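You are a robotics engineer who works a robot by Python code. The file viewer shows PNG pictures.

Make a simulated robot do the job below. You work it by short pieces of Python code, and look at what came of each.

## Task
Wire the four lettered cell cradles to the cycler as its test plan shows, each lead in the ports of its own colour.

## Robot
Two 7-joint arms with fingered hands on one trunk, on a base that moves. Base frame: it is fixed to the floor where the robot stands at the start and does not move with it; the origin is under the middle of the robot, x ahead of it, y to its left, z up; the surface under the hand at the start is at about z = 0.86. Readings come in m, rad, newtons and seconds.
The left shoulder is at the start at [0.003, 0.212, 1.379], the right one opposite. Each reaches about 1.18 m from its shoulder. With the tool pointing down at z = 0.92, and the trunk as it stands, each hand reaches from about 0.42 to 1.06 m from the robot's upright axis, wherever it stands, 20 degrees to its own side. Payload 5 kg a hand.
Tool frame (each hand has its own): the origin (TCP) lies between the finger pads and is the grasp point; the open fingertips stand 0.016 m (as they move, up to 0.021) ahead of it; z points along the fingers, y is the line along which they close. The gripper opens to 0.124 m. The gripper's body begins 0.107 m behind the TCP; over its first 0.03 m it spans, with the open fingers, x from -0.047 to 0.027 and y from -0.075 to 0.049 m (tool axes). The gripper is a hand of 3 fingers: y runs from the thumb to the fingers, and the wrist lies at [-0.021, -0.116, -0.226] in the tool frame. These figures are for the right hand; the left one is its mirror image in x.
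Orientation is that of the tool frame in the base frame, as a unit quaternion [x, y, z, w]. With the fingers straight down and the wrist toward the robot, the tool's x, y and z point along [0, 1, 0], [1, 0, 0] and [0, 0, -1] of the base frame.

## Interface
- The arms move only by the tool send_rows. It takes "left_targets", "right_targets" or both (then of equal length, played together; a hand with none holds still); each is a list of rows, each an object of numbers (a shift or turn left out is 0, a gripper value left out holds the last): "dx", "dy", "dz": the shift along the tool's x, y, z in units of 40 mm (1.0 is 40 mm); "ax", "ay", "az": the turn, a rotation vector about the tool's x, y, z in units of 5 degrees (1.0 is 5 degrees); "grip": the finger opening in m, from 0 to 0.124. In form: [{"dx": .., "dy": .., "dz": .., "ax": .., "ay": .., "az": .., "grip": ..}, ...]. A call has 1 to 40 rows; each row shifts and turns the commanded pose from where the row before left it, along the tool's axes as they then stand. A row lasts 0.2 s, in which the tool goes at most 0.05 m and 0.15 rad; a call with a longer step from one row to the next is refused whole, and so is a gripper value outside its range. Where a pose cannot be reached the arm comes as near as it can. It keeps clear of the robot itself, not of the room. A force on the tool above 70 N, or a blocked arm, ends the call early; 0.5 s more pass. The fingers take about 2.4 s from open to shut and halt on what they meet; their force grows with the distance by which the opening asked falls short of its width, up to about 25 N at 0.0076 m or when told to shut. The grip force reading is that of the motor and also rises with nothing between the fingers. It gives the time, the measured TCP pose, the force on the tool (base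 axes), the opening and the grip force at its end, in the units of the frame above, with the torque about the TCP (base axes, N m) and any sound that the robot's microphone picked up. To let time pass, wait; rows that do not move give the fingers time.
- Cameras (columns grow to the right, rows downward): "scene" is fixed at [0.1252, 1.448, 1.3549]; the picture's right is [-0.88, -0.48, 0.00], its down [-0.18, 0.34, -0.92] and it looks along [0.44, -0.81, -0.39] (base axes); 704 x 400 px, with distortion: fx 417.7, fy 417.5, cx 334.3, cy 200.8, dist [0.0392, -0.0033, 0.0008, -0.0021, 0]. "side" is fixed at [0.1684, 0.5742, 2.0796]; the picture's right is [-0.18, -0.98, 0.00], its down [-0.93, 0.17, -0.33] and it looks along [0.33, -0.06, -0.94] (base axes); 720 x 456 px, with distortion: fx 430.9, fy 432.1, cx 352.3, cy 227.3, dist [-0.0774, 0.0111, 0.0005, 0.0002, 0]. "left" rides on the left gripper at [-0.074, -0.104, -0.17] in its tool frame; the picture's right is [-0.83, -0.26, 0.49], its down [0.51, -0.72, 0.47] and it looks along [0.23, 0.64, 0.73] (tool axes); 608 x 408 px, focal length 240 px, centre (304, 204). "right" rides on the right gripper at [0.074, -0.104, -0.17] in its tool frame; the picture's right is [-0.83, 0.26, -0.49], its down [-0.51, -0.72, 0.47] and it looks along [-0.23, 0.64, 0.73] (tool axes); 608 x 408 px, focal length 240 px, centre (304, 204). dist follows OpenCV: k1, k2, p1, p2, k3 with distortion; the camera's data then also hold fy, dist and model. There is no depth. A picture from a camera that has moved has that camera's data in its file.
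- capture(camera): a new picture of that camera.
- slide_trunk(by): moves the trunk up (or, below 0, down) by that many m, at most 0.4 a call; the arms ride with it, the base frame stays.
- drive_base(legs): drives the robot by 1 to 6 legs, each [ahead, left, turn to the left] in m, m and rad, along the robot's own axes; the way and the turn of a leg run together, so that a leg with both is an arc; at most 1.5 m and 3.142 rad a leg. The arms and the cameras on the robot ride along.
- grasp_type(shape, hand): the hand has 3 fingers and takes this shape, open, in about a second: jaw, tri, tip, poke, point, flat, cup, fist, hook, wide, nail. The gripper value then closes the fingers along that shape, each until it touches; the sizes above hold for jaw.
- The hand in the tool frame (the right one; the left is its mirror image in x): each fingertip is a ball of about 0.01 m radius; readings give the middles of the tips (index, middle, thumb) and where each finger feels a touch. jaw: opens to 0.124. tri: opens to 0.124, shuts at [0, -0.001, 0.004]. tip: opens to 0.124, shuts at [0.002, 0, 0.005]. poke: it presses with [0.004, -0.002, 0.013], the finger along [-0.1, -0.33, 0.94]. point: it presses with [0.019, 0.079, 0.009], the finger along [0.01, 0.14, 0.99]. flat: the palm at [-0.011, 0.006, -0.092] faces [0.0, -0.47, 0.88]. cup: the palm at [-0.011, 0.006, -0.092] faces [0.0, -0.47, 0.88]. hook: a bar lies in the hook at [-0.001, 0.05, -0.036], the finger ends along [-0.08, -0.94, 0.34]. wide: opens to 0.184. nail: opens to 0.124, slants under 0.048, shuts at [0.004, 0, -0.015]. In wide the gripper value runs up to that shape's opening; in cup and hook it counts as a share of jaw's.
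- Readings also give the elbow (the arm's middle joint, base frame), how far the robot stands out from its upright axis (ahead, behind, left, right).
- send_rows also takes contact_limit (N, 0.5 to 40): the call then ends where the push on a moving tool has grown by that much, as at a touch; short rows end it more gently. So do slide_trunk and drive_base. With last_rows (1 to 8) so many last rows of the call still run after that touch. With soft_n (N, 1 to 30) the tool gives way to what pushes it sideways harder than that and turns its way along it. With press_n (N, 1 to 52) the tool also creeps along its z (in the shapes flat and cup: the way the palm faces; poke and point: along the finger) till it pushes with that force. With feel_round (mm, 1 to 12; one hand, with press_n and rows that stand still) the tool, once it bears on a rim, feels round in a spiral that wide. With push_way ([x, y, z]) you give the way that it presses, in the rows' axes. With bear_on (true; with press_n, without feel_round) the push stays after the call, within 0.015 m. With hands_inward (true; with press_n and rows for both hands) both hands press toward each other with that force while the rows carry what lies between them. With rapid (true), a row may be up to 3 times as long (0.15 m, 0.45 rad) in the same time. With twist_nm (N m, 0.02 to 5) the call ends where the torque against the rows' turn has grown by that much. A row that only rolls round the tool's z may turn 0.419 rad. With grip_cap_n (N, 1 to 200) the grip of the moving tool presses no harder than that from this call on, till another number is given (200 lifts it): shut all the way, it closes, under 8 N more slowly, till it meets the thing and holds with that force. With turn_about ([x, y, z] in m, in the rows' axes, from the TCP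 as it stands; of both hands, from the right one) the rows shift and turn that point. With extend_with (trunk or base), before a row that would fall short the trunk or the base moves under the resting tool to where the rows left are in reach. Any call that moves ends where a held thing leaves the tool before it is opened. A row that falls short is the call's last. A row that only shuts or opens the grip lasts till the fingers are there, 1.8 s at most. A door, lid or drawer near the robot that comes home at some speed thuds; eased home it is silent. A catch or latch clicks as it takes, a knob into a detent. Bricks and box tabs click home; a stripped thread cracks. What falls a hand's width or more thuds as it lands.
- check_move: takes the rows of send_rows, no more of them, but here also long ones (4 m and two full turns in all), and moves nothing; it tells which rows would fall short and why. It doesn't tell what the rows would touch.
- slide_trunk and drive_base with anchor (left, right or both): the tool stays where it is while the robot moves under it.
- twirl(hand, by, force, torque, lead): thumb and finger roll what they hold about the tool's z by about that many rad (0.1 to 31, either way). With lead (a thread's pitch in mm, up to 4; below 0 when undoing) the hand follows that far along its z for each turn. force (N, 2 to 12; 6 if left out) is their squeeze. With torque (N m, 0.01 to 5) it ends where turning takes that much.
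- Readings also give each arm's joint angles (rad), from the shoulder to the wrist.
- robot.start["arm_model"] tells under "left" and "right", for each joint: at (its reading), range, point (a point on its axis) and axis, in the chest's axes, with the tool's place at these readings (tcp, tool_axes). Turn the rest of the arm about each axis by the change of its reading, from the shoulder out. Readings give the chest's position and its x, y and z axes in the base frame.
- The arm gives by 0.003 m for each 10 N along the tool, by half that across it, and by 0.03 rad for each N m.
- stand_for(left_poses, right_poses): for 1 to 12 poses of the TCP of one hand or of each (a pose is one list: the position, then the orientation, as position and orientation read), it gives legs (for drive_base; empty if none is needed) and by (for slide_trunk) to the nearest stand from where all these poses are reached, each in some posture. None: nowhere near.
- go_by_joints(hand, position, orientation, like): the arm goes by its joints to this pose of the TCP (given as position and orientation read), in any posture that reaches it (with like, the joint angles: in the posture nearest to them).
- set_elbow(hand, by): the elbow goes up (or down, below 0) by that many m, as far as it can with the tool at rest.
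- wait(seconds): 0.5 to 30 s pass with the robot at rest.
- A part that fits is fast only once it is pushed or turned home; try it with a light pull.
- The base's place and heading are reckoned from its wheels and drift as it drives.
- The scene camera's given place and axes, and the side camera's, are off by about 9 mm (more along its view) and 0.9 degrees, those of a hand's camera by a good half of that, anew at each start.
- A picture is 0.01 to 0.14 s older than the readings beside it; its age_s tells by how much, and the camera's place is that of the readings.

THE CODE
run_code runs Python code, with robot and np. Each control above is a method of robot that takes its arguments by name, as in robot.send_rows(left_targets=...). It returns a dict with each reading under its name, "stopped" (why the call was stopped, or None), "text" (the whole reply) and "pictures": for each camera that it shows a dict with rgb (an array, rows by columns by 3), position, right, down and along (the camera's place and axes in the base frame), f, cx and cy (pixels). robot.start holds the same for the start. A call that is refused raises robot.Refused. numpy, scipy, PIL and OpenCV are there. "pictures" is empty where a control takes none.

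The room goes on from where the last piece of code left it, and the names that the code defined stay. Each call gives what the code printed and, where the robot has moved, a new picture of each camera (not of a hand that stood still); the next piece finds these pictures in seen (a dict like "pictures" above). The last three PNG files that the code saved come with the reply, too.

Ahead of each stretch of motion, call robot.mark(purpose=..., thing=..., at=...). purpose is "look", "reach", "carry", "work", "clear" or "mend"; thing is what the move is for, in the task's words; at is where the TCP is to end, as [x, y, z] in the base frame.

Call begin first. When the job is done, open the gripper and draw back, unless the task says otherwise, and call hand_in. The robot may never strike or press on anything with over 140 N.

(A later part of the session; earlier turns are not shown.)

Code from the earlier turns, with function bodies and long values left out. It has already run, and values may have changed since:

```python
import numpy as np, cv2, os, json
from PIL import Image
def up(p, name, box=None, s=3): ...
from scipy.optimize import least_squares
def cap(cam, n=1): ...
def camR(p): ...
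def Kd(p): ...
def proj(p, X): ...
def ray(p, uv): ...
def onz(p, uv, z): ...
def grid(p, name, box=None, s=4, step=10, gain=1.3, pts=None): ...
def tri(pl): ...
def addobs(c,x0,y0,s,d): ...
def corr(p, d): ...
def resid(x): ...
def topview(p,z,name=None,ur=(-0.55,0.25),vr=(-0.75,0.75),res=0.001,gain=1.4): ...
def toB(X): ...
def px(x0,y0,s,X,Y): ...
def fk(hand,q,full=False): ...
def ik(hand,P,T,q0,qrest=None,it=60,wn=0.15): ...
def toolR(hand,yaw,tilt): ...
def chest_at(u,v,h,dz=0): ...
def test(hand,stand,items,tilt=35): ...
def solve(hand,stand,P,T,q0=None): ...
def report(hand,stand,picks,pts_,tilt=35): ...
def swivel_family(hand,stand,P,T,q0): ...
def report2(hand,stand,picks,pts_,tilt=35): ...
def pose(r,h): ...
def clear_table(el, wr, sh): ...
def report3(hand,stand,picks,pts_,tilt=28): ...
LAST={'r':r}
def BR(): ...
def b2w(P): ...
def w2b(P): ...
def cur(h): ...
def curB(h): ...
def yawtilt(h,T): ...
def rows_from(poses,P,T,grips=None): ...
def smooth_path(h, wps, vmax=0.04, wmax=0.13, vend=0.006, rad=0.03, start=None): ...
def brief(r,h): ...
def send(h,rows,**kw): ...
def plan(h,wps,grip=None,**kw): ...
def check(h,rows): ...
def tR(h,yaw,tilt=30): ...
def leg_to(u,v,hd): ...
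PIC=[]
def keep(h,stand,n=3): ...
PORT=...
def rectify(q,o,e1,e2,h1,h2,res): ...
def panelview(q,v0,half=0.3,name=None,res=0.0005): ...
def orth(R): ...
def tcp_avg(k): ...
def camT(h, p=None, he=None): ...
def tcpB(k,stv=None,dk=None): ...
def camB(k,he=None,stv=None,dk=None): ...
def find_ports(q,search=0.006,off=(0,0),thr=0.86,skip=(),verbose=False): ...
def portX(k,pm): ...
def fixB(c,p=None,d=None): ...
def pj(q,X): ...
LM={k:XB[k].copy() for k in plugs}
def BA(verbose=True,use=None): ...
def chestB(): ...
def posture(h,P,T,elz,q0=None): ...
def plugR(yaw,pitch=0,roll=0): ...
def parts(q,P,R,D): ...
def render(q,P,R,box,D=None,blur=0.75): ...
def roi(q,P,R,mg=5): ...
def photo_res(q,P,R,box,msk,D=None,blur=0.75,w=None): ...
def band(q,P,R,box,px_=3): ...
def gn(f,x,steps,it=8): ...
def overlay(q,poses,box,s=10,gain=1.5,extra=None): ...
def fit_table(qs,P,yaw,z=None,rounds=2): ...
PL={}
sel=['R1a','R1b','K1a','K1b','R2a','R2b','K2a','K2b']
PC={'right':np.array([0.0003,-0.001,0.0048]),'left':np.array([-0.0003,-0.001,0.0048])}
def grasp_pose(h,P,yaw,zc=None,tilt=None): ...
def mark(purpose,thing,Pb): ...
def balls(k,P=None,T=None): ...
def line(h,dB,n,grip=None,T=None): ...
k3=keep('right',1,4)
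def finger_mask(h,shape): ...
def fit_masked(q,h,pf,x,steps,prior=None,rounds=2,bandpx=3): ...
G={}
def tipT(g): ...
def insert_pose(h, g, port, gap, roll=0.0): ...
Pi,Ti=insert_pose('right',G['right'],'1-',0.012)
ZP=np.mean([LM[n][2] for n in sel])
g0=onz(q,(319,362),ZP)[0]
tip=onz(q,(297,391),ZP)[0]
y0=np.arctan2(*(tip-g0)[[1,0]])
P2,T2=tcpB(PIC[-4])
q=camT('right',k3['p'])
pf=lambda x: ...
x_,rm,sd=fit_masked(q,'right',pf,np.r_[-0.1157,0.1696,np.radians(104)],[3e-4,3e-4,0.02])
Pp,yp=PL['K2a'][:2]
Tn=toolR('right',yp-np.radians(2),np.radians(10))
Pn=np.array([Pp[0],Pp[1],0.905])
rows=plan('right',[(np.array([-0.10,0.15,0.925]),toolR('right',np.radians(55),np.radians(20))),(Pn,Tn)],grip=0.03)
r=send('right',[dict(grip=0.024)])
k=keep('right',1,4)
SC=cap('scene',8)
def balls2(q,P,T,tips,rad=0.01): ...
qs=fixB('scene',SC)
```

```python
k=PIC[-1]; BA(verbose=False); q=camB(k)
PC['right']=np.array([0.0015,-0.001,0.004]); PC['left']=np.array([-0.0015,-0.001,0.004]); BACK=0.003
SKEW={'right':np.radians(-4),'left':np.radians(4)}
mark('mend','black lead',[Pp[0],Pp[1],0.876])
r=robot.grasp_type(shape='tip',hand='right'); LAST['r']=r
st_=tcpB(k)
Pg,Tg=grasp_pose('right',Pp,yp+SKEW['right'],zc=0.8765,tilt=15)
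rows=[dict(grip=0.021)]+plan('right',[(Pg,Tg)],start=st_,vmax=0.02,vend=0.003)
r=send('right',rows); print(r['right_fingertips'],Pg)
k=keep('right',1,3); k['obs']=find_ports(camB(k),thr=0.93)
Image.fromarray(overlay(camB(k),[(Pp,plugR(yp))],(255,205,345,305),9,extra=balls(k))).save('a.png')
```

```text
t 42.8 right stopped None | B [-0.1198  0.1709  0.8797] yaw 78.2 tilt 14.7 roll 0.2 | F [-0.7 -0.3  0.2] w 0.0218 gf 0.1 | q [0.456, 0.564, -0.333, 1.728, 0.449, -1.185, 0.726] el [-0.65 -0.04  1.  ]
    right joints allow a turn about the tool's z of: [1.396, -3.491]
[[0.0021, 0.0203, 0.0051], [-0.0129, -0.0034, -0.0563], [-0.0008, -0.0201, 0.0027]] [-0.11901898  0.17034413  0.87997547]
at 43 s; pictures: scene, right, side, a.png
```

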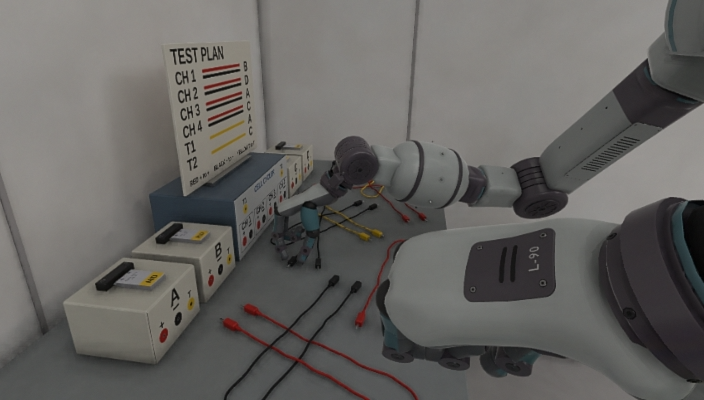

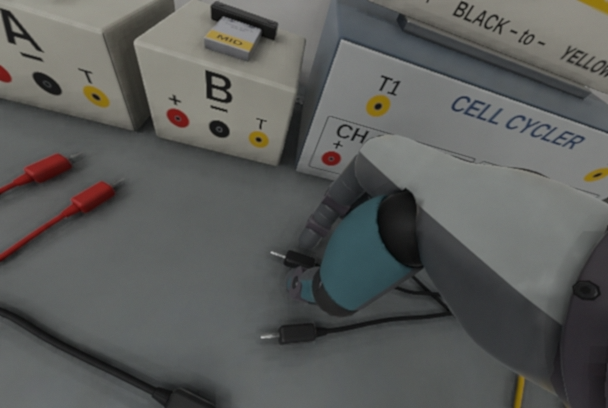

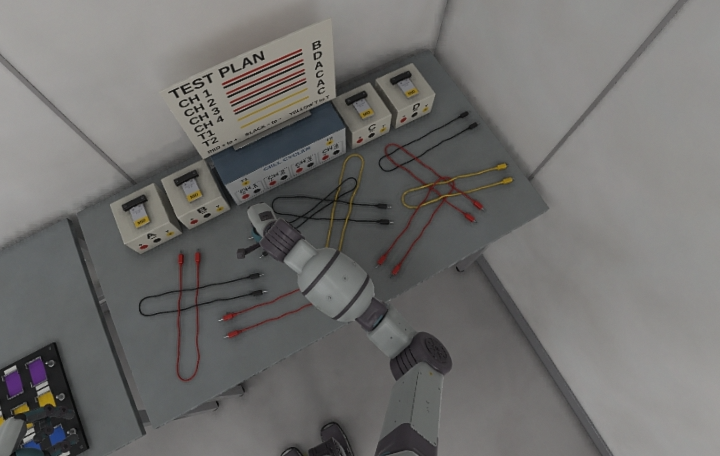

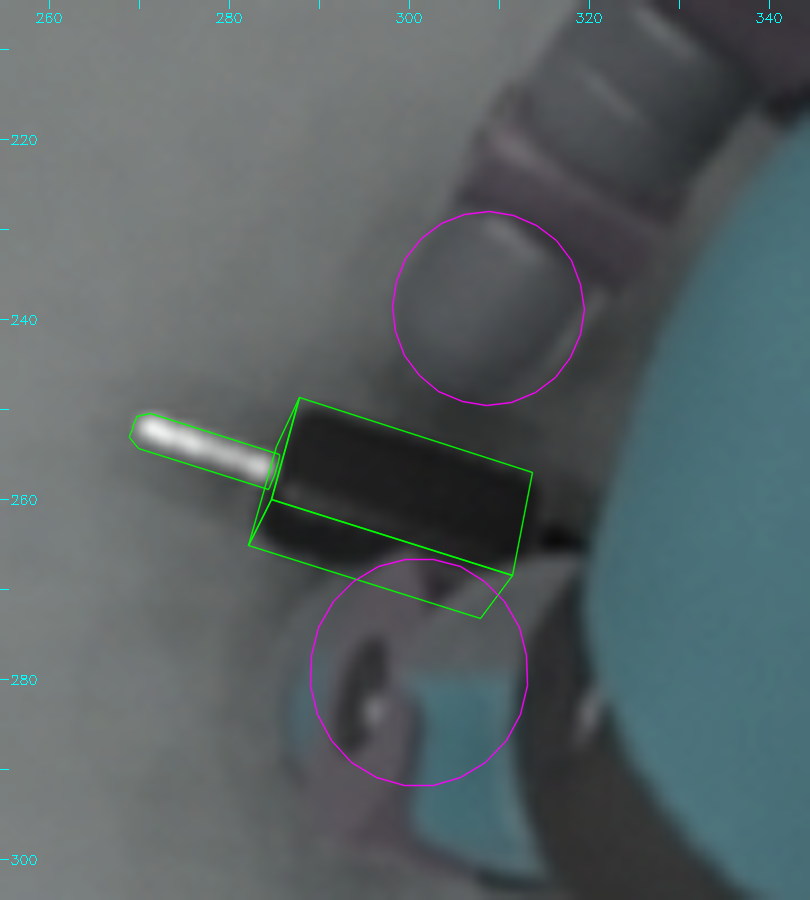

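```python
def wayT(h,dB): return [float(a) for a in curB(h)[1].T@np.array(dB,float)]
def touches(r,h):
    P,T=curB(h); tt=r.get(h+'_touch')
    print('   tips',r[h+'_fingertips'][0],r[h+'_fingertips'][2],'mid',r[h+'_fingertips'][1],'| tip z',[(P+T@np.array(t))[2].round(4) for t in np.array(r[h+'_fingertips'])[[0,2]]],'touch z',None if tt is None else [None if t is None else (P+T@np.array(t))[2].round(4) for t in tt])
r=send('right',line('right',[0,0,-0.003],2)+[{}]*4,press_n=7,push_way=wayT('right',[0,0,-1])); touches(r,'right')
r=send('right',[dict(grip=0.0)],grip_cap_n=8,press_n=7,push_way=wayT('right',[0,0,-1])); touches(r,'right')
kg=keep('right',1,4); kg['obs']=find_ports(camB(kg),thr=0.93)
Image.fromarray(overlay(camB(kg),[(Pp,plugR(yp))],(255,205,345,305),9,extra=balls(kg))).save('a.png')
```

```text
t 44.2 right stopped None | B [-0.119   0.1709  0.8774] yaw 78.2 tilt 14.8 roll 0.1 | F [0.3 0.4 6.9] w 0.0203 gf 0.1 | q [0.452, 0.562, -0.332, 1.721, 0.45, -1.175, 0.723] el [-0.65 -0.04  1.  ]
    right_touch: [-, -, [-0.0069, -0.023, 0.0156]] / right joints allow a turn about the tool's z of: [1.396, -3.491]
   tips [0.0021, 0.0203, 0.0051] [0.0012, -0.0214, 0.0027] mid [-0.0129, -0.0034, -0.0563] | tip z [np.float64(0.8729), np.float64(0.8751)] touch z [None, None, np.float64(0.8606)]
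t 45.8 right stopped None | B [-0.1215  0.1702  0.8765] yaw 78.2 tilt 15.1 roll -0.0 | F [-3.3  0.7  6.5] w 0.0075 gf 8.2 | q [0.45, 0.562, -0.332, 1.723, 0.447, -1.175, 0.723] el [-0.66 -0.04  1.  ]
    right_touch: [[0.0017, 0.0061, 0.0046], -, [-0.0033, -0.0113, 0.0094]] / right joints allow a turn about the tool's z of: [1.396, -3.491]
   tips [0.0031, 0.014, 0.0053] [0.0, -0.0151, 0.0037] mid [-0.0117, -0.0036, -0.0639] | tip z [np.float64(0.8722), np.float64(0.8729)] touch z [np.float64(0.8725), None, np.float64(0.8665)]
at 46 s; pictures: scene, right, side, a.png
```

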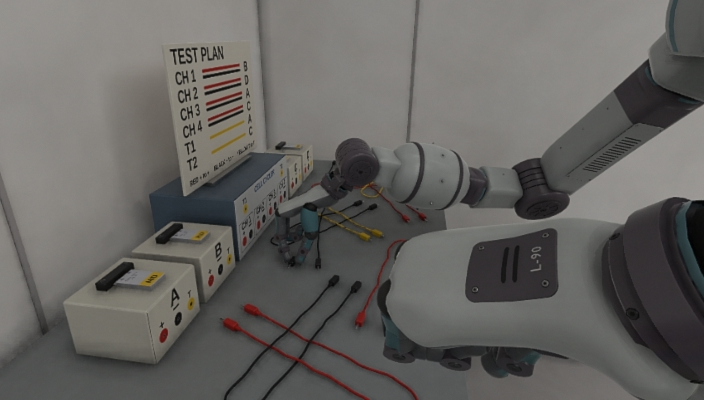

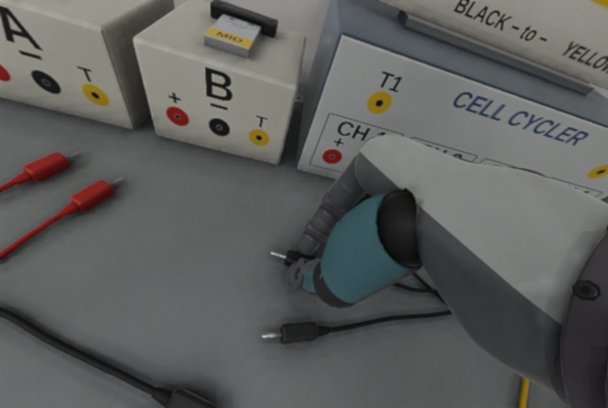

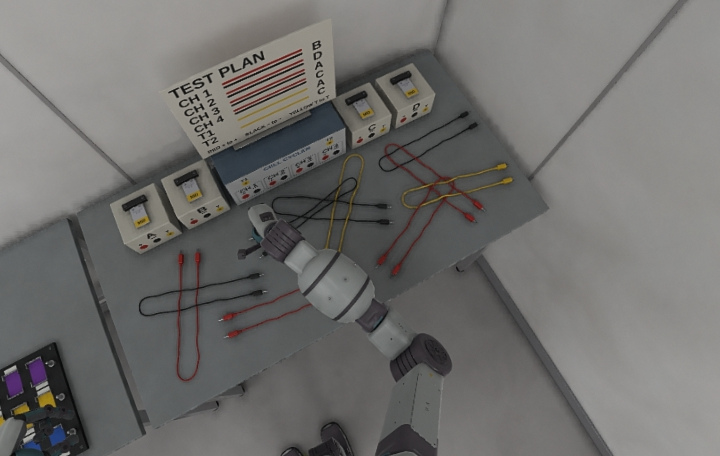

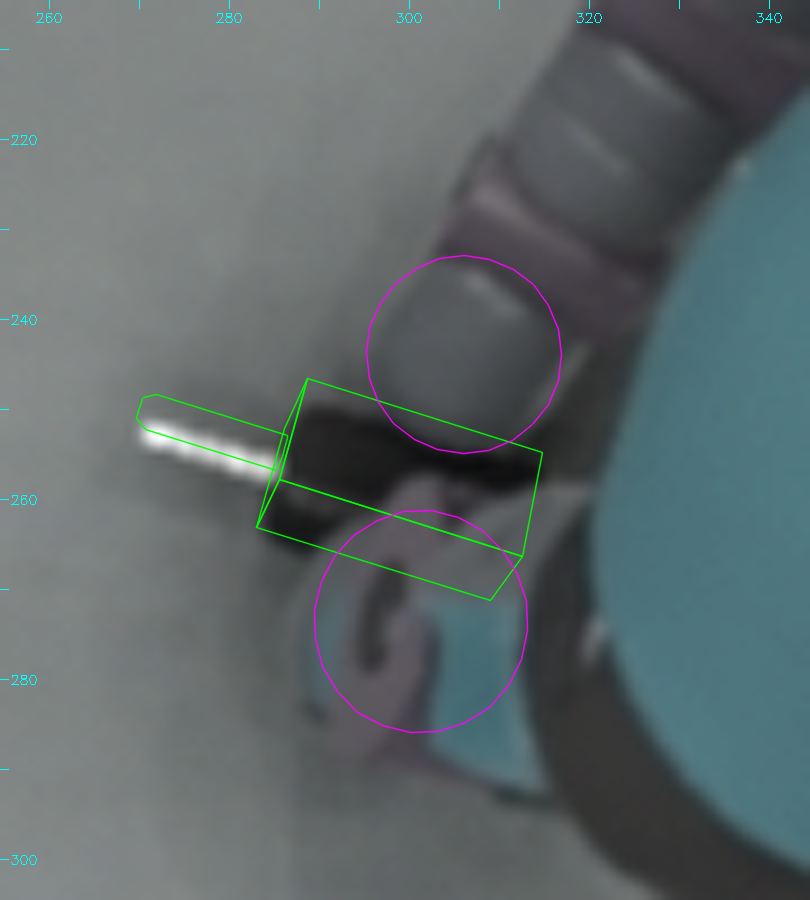

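```python
mark('carry','black lead',PORT['1-']+[-0.02,0,0.011])
Pc_,Tc_=curB('right')
rows=plan('right',[(Pc_+[0,0,0.035],Tc_),(np.array([-0.11,0.16,0.94]),tR('right',45,15))],rad=0.02,wmax=0.11)
r=send('right',rows); touches(r,'right')
k=keep('right',1,4); k['obs']=find_ports(camB(k),thr=0.93)
Image.fromarray(np.hstack([grid(kg['p'],None,(255,220,335,300),9,gain=1.5),grid(k['p'],None,(255,220,335,300),9,gain=1.5)])).save('a.png')
grid(cap('scene',4),'b.png',(245,170,365,280),10,gain=1.6)
```

```text
t 48.2 right stopped None | B [-0.1076  0.1611  0.9363] yaw 45.0 tilt 14.9 roll 0.1 | F [-0.9  0.3  0.4] w 0.0074 gf 4.1 | q [0.51, 0.407, -0.293, 1.803, 0.021, -1.559, 1.194] el [-0.62  0.03  0.98]
    right_touch: [[0.0025, 0.0076, 0.0051], -, [0.0003, -0.0059, 0.0048]] / right joints allow a turn about the tool's z of: [2.967, -4.363]
   tips [0.003, 0.0141, 0.005] [0.0011, -0.0148, 0.0039] mid [-0.0122, -0.0041, -0.0674] | tip z [np.float64(0.9322), np.float64(0.9328)] touch z [np.float64(0.932), None, np.float64(0.9317)]
at 48 s; pictures: scene, right, side, a.png, b.png
```

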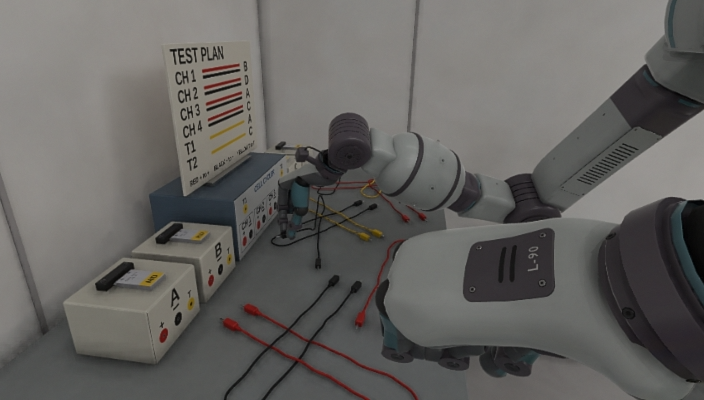

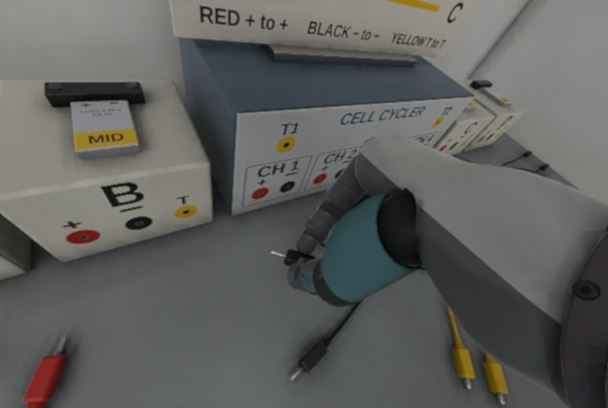

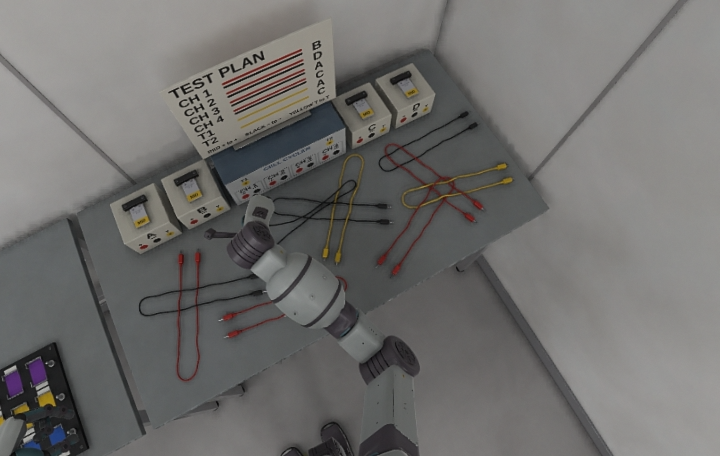

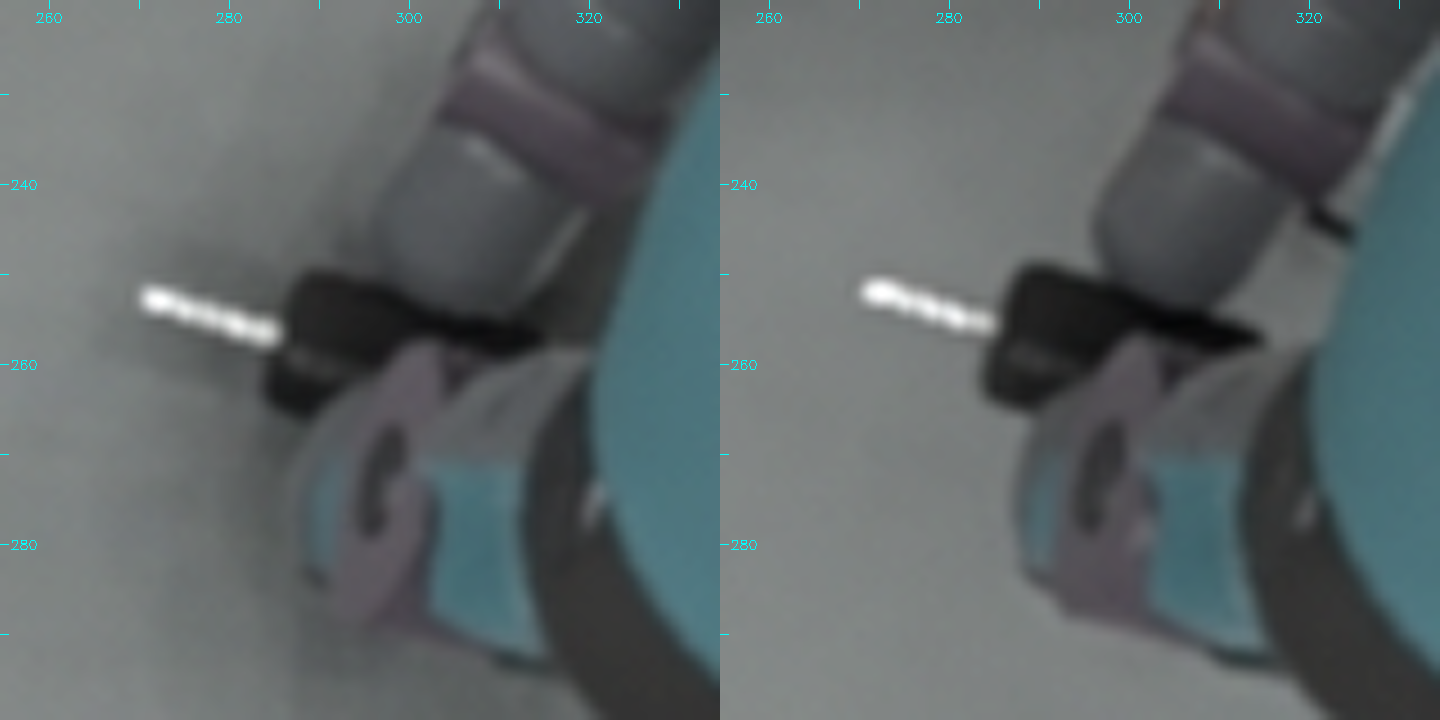

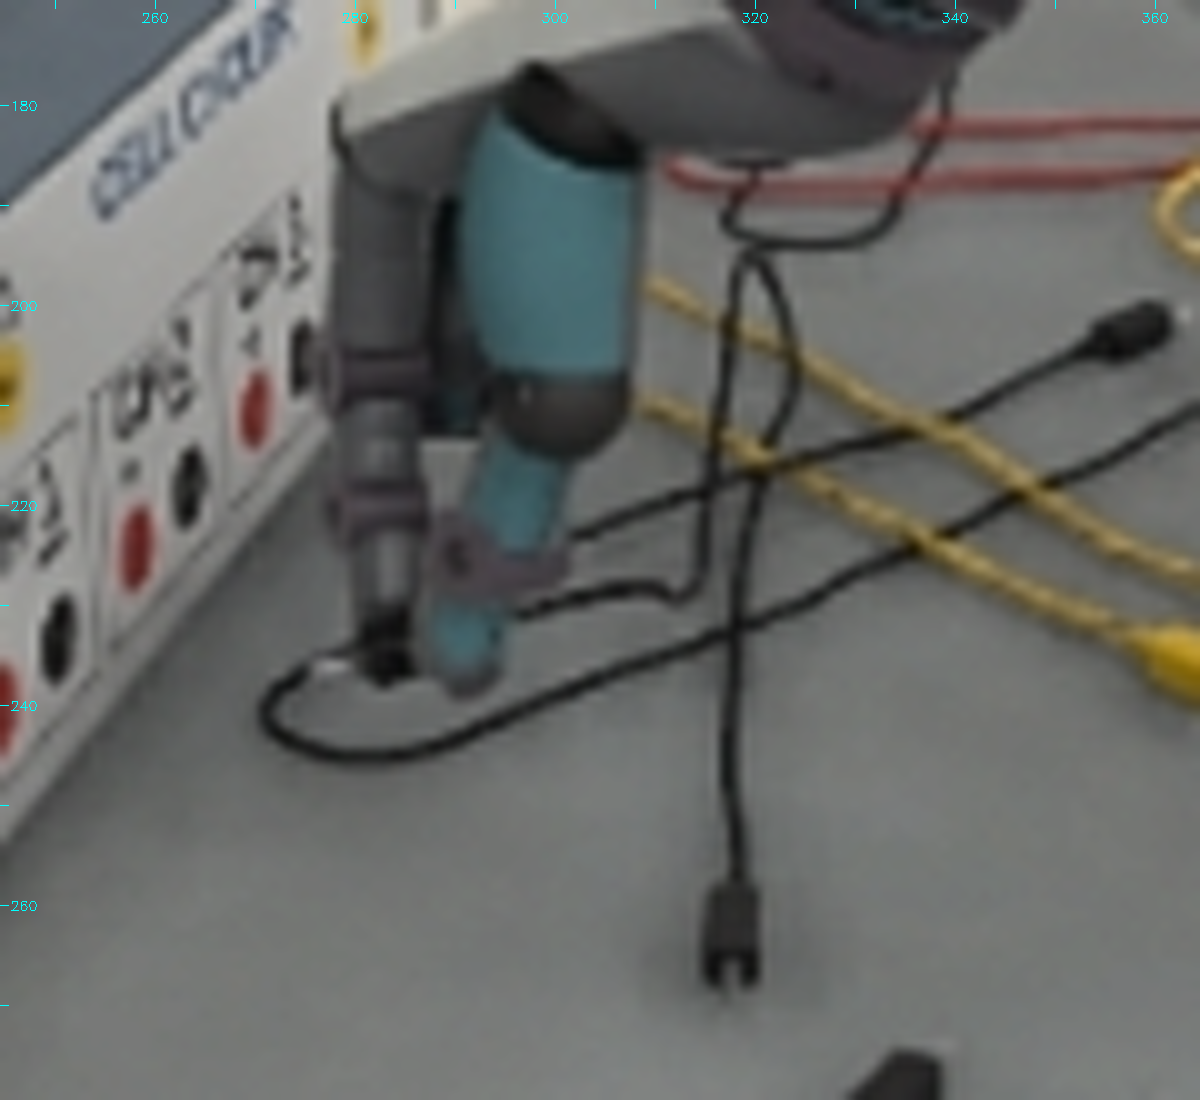

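```python
BA(); ZP=np.mean([LM[n][2] for n in sel])
def inhand(h,kg,kk,x0=None,show=True):
    # plug level as it lay on the bench at the grasp; place and yaw from picture kk
    Pg_,Tg_=tcpB(kg); q=camT(h,kk['p']); y0=yawtilt(h,Tg_)[0]-SKEW[h]; c=Pg_+Tg_@PC[h]
    pf=lambda x:(Tg_.T@(np.r_[x[:2],ZP]-Pg_),Tg_.T@plugR(x[2]))
    x_,rm,sd=fit_masked(q,h,pf,np.r_[c[:2]+BACK*np.array([np.cos(y0),np.sin(y0)]),y0] if x0 is None else x0,[3e-4,3e-4,0.02],rounds=3)
    g=pf(x_); print('   in hand',g[0].round(4),'skew %.1f'%np.degrees(x_[2]-yawtilt(h,Tg_)[0]),'tip',tipT(g).round(4),'rms %.1f'%rm,'tcp z at grasp %.4f'%Pg_[2])
    return g
g=inhand('right',kg,kg); g=inhand('right',kg,k); G['right']=g
ia=overlay(camT('right',k['p']),[g],(255,225,335,290),10)
Pi,Ti=insert_pose('right',g,'1-',0.03); print(Pi,np.degrees(yawtilt('right',Ti)))
rows=plan('right',[(Pi,Ti)],start=tcpB(k),wmax=0.11); 
r=send('right',rows); touches(r,'right')
k=keep('right',1,4); k['obs']=find_ports(camB(k),thr=0.9,verbose=True)
P_,T_=tcpB(k); gB=(P_+T_@g[0],T_@g[1]); print('tip',P_+T_@tipT(g)-PORT['1-'])
ib=overlay(camB(k),[gB],(215,205,335,290),10,extra=[PORT['1-'][None]])
Image.fromarray(ia).save('a.png'); Image.fromarray(ib).save('b.png')
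Image.fromarray(overlay(fixB('scene',cap('scene',6)),[gB],(235,205,305,260),14,extra=[PORT['1-'][None]])).save('c.png')
```

```text
rms [0.4 0.4 0.4 0.5 0.3 0.4 0.3 0.5 0.7 0.5 0.4 0.6 0.5 0.5 0.4 0.5 0.5]
left [ 0.25 -0.11  0.34] [-2.9 -5.2 -2.1] sd [0.1  0.1  0.09] [1.3 1.4 1. ]
right [0.41 0.05 0.04] [ 1.  -2.  -1.7] sd [0.05 0.07 0.09] [0.5 0.7 0.7]
PM [-0.3  0.2  0.8  0.4 -0.5 -0.8  0.   0.   0.   0.1] sd z 0.9 plug z 0.8656 stand [0.7744 0.6749 0.3262 0.    ] sd [0.4 0.5 1.9 0.2]
   in hand [ 0.0022 -0.0007  0.0122] skew 5.8 tip [ 0.0286 -0.0034  0.0192] rms 10.3 tcp z at grasp 0.8767
   in hand [ 0.0025 -0.0002  0.0123] skew 4.6 tip [ 0.029  -0.0024  0.0193] rms 10.3 tcp z at grasp 0.8767
[-0.06310561  0.11623672  0.90508882] [-4.56333287 14.93807534 -0.07543805]
t 51.1 right stopped None | B [-0.063   0.1161  0.9045] yaw -4.4 tilt 14.9 roll -0.0 | F [-0.1  0.  -0.6] w 0.0057 gf 3.2 | q [0.681, 0.18, -0.25, 1.417, -0.422, -1.85, 1.772] el [-0.55  0.13  1.  ]
    right_touch: [[0.0021, 0.0071, 0.0053], -, [0.0015, -0.0058, 0.0047]] / right joints allow a turn about the tool's z of: [1.92, -5.236]
   tips [0.0027, 0.0142, 0.0061] [0.0011, -0.0148, 0.0039] mid [-0.0122, -0.0041, -0.0674] | tip z [np.float64(0.8993), np.float64(0.901)] touch z [np.float64(0.8999), None, np.float64(0.9003)]
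    1+ cc 0.953 True [0.7 4.1]
    1- cc 0.945 True [1.5 4.4]
    2+ cc 0.945 False [3.1 4.4]
    2- cc 0.933 True [3.9 4.2]
    3+ cc 0.877 False [5.4 4.6]
    D- cc 0.271 False [-5.4  3.9]
    T1 cc 0.957 True [1.6 3.1]
tip [-0.03004103 -0.00021767 -0.00015402]
at 51 s; pictures: scene, right, side, a.png, b.png, c.png
```

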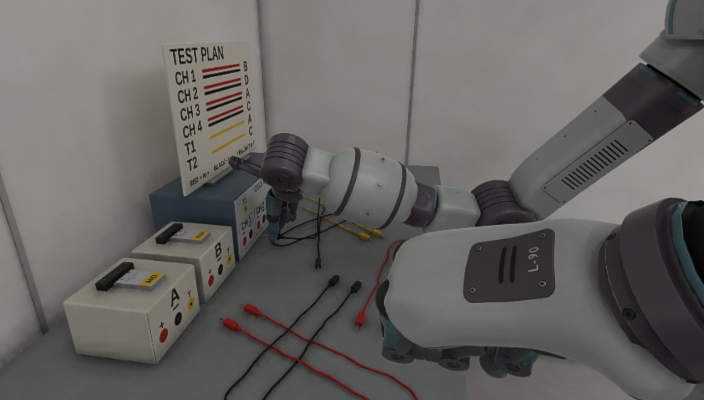

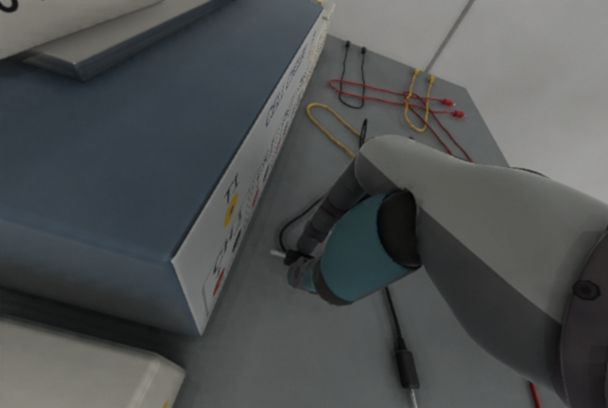

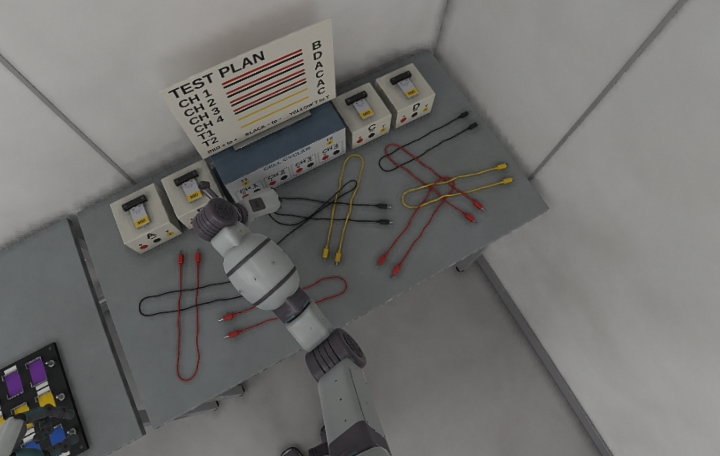

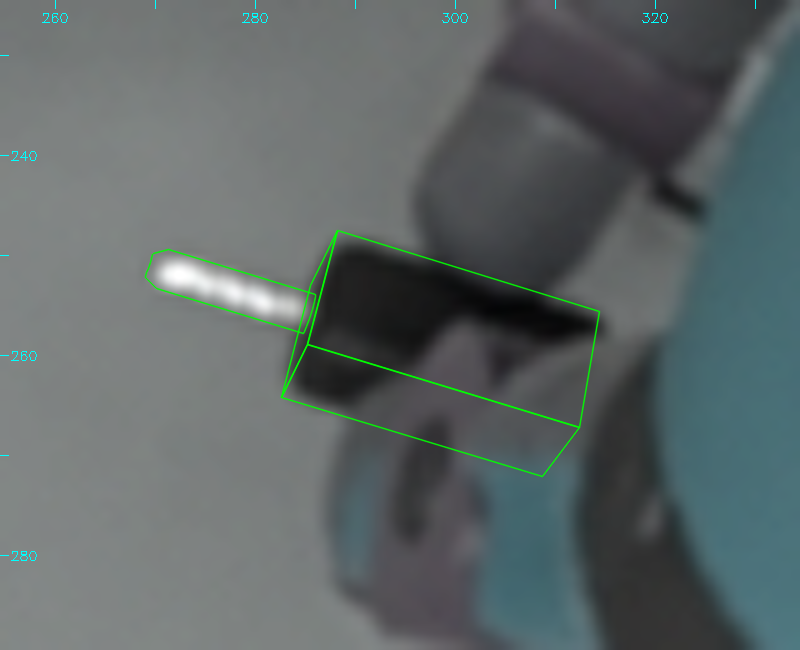

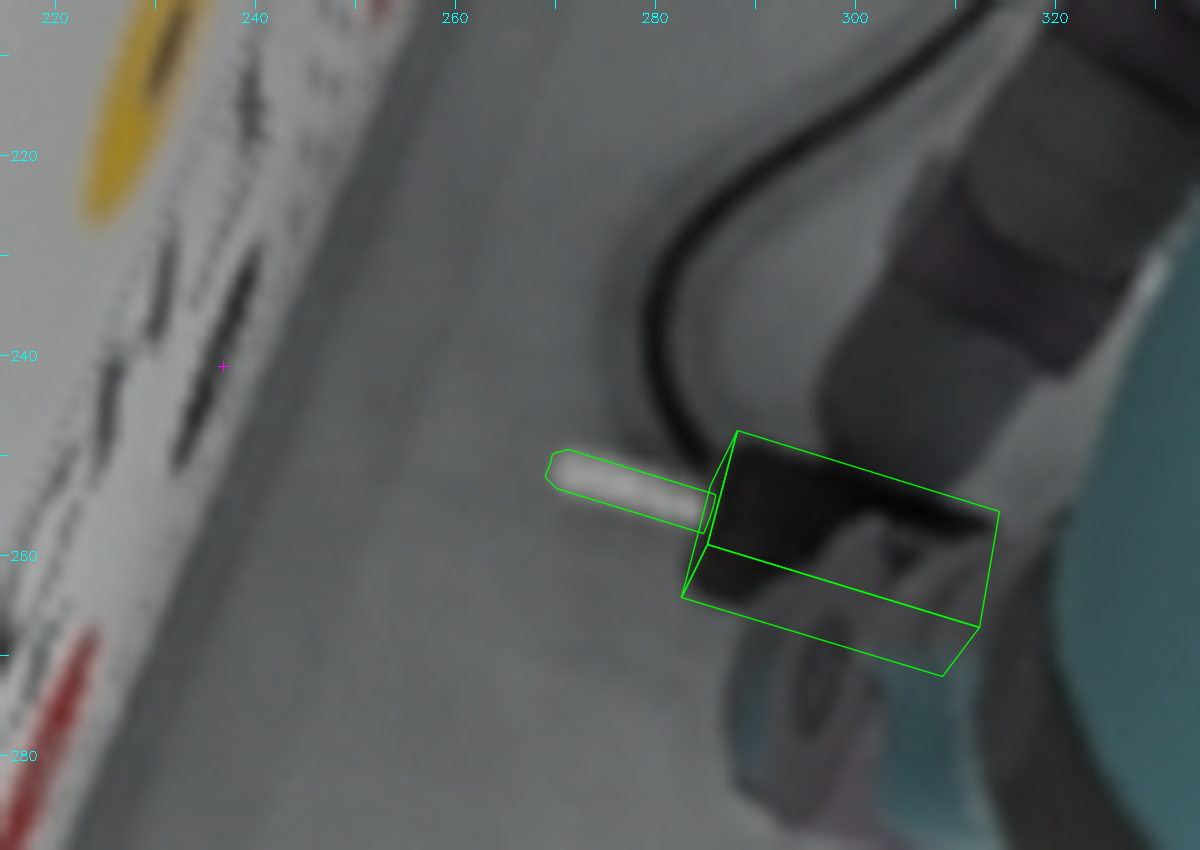

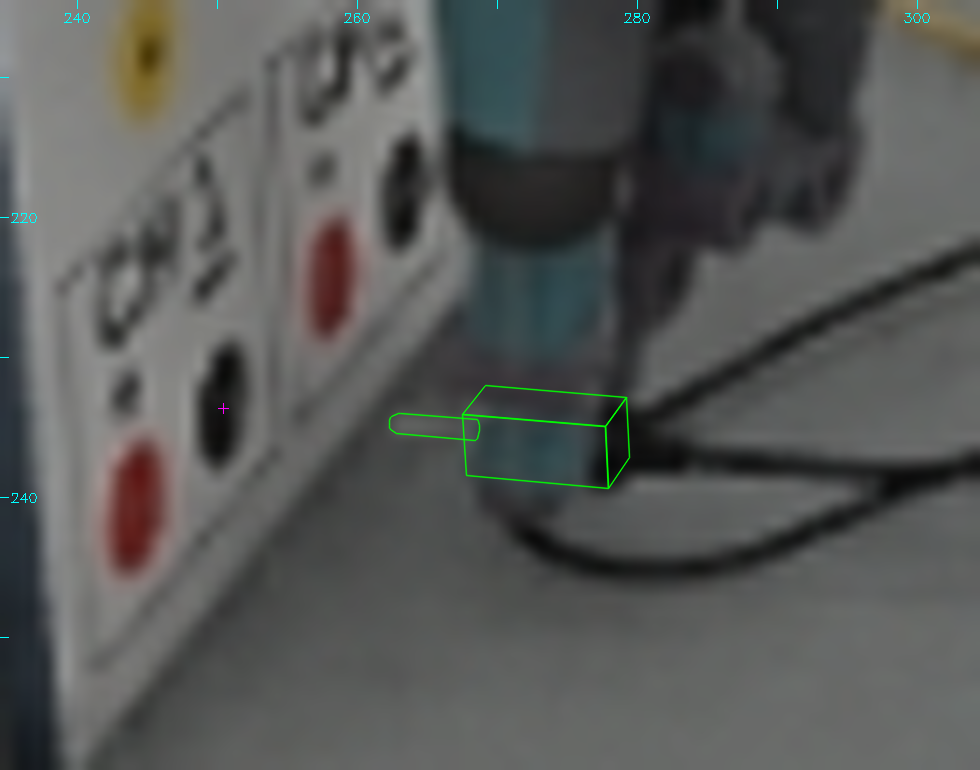

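```python
def refine(k,sp=0.0007,sr=0.0015):
    # correct this picture's tool pose from the ports in it
    ob=k['obs']
    if not ob: return
    X=np.array([PORT[n] for n in ob]); U=np.array(list(ob.values()))
    f=lambda d:np.r_[d[:3]/sr,d[3:]/sp,((pj(camB(k,dk=d),X)-U)/0.2).ravel()]
    s_=least_squares(f,np.zeros(6),x_scale=1e-3,loss='soft_l1',f_scale=2); k['dk']=s_.x
    print('   refine n=%d'%len(ob),(s_.x*1e3).round(1),'rms px %.2f'%(np.sqrt(np.mean(s_.fun[6:]**2))*0.2))
refine(k); k['obs']=find_ports(camB(k),thr=0.9,verbose=True); refine(k)
P_,T_=tcpB(k); print('tip',P_+T_@tipT(g)-PORT['1-'])
Pi,Ti=insert_pose('right',g,'1-',0.003)
mark('work','black lead',Pi+[0.018,0,0])
rows=plan('right',[(Pi,Ti)],start=tcpB(k),vmax=0.012,vend=0.003)
r=send('right',rows,grip_cap_n=12); touches(r,'right')
k=keep('right',1,4); k['obs']={}
P_,T_=tcpB(k); gB=(P_+T_@g[0],T_@g[1]); print('tip',P_+T_@tipT(g)-PORT['1-'])
Image.fromarray(overlay(camB(k),[gB],(235,215,335,290),10,extra=[PORT['1-'][None]])).save('b.png')
Image.fromarray(overlay(fixB('scene',cap('scene',8)),[gB],(235,215,285,255),20,gain=2,extra=[PORT['1-'][None]])).save('c.png')
```

```text
refine n=4 [-0.1 -0.7  0.1 -0.7  0.6  0.2] rms px 0.10
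    1+ cc 0.954 True [-0.1 -0.2]
    1- cc 0.946 True [-0.2  0.1]
    2+ cc 0.944 False [ 0.2 -0. ]
    2- cc 0.933 True [ 0.3 -0. ]
    3+ cc 0.872 False [0.8 0.5]
    3- cc 0.806 True [-0.2  0.7]
    4+ cc 0.748 False [4.4 2. ]
    4- cc 0.771 False [ 0.4 -1.5]
    C- cc 0.362 False [2.5 3. ]
    CT cc 0.389 False [-1.6  2. ]
    D- cc 0.265 False [-5.7  3.9]
    T1 cc 0.957 True [0.3 0.4]
    T2 cc 0.759 False [0.9 0.4]
   refine n=4 [-0.1 -0.8  0.2 -0.7  0.7  0.2] rms px 0.14
tip [-3.07275101e-02  4.41916919e-04  8.88140871e-05]
t 52.3 right stopped None | B [-0.0361  0.1148  0.9039] yaw -4.4 tilt 14.8 roll -0.0 | F [ 1.2 -0.1  0.5] w 0.0047 gf 5.8 | q [0.735, 0.164, -0.248, 1.323, -0.424, -1.81, 1.777] el [-0.53  0.15  1.01]
    right_touch: [[0.0018, 0.006, 0.0052], -, [0.0017, -0.0064, 0.0049]] / right joints allow a turn about the tool's z of: [1.745, -5.061]
   tips [0.0027, 0.0142, 0.0061] [0.0011, -0.0148, 0.0039] mid [-0.0118, -0.0038, -0.0689] | tip z [np.float64(0.8987), np.float64(0.9004)] touch z [np.float64(0.8993), None, np.float64(0.8996)]
tip [-0.00371321 -0.00090671 -0.00056857]
at 52 s; pictures: scene, right, side, b.png, c.png
```

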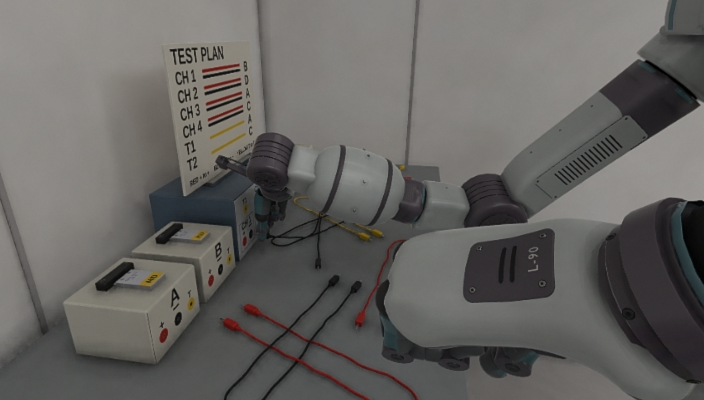

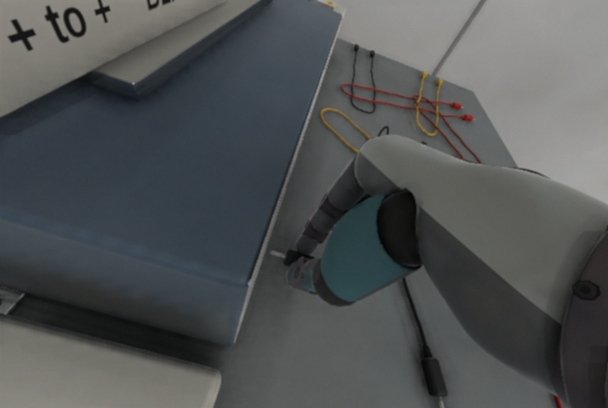

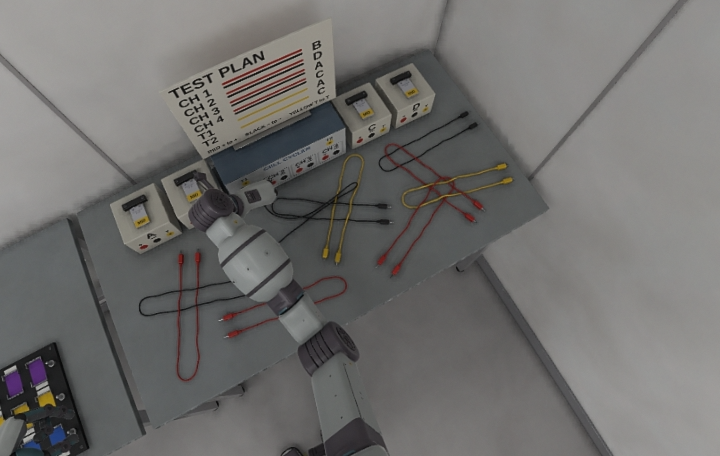

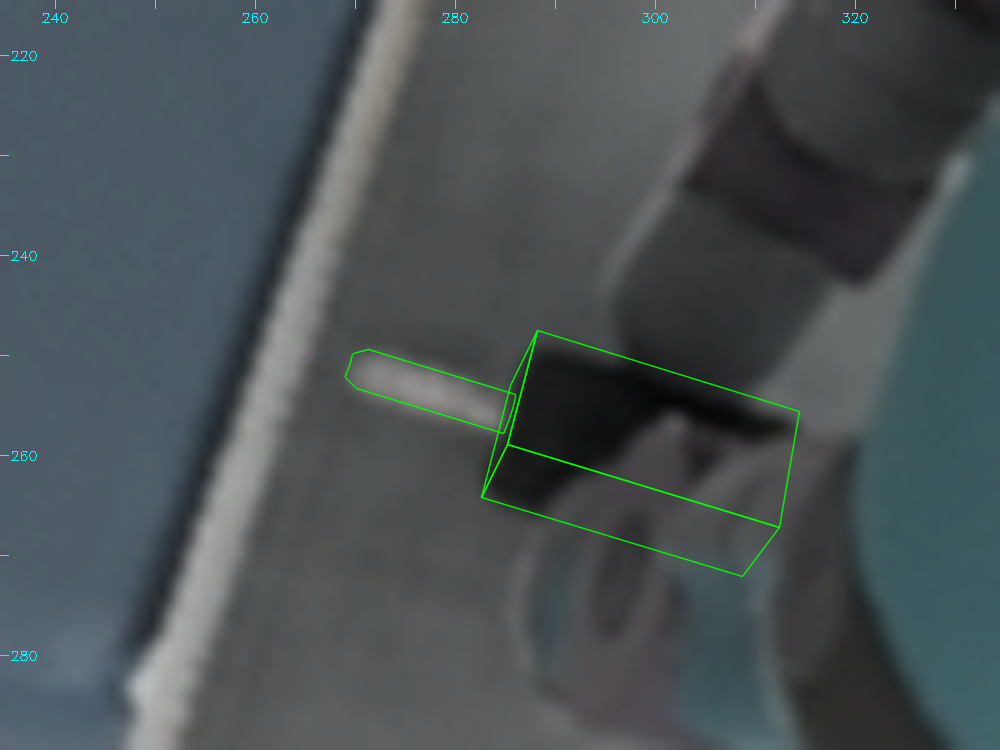

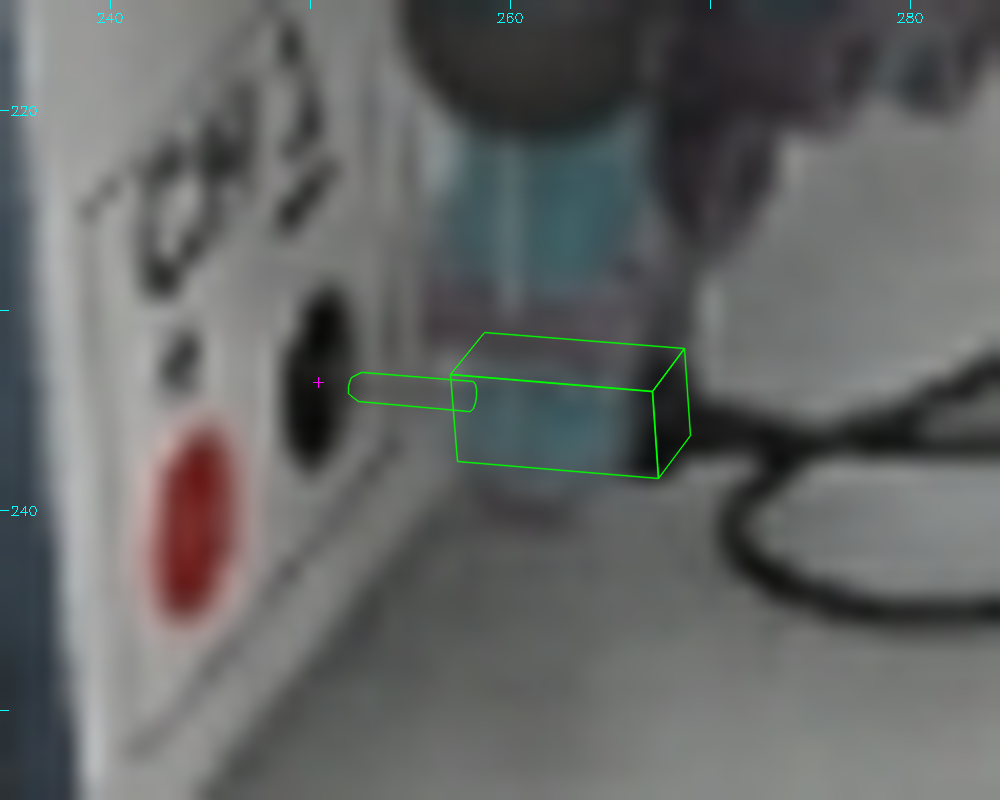

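```python
def tiprel(h,port):
    P,T=curB(h); return ((P+T@tipT(G[h])-PORT[port])*1e3).round(1)
r=send('right',line('right',[0.018,0.0004,0.0002],14),contact_limit=3.5); touches(r,'right'); print(tiprel('right','1-'),r['right_moment'])
k=keep('right',1,3); k['obs']={}
P_,T_=tcpB(k); gB=(P_+T_@g[0],T_@g[1])
ia=overlay(camB(k),[gB],(255,225,335,290),10,extra=[PORT['1-'][None]])
ib=overlay(fixB('scene',cap('scene',8)),[gB],(235,215,285,255),16,gain=2,extra=[PORT['1-'][None]])
def hcat(*ims):
    H=max(i.shape[0] for i in ims); return np.hstack([np.pad(i,((0,H-i.shape[0]),(0,4),(0,0))) for i in ims])
Image.fromarray(hcat(ia,ib)).save('a.png')
```

```text
t 54.8 right stopped stopped in row 10 (right hand): the force on the tool changed by as much as was asked; the commanded pose now lies on the row's line, as far along as the tool got | B [-0.0269  0.115   0.9049] yaw -4.3 tilt 14.9 roll 0.1 | F [ 0.9  0.2 -0.4] w 0.0069 gf 10.6 | q [0.757, 0.166, -0.257, 1.286, -0.414, -1.796, 1.787] el [-0.52  0.14  1.02]
    right_touch: [[0.0022, 0.0065, 0.0047], -, [0.0014, -0.0059, 0.0045]] / right joints allow a turn about the tool's z of: [1.745, -5.061] / stopped in row 10 (right hand): the force on the tool changed by as much as was asked; the commanded pose now lies on the row's line, as far along as the tool got
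   tips [0.0033, 0.0122, 0.0045] [0.0005, -0.0148, 0.003] mid [-0.0114, -0.0032, -0.0701] | tip z [np.float64(0.9014), np.float64(0.9021)] touch z [np.float64(0.9009), None, np.float64(0.9009)]
[ 6.2 -1.1 -0.2] [0.0, 0.01, 0.0]
at 55 s; pictures: scene, right, side, a.png
```

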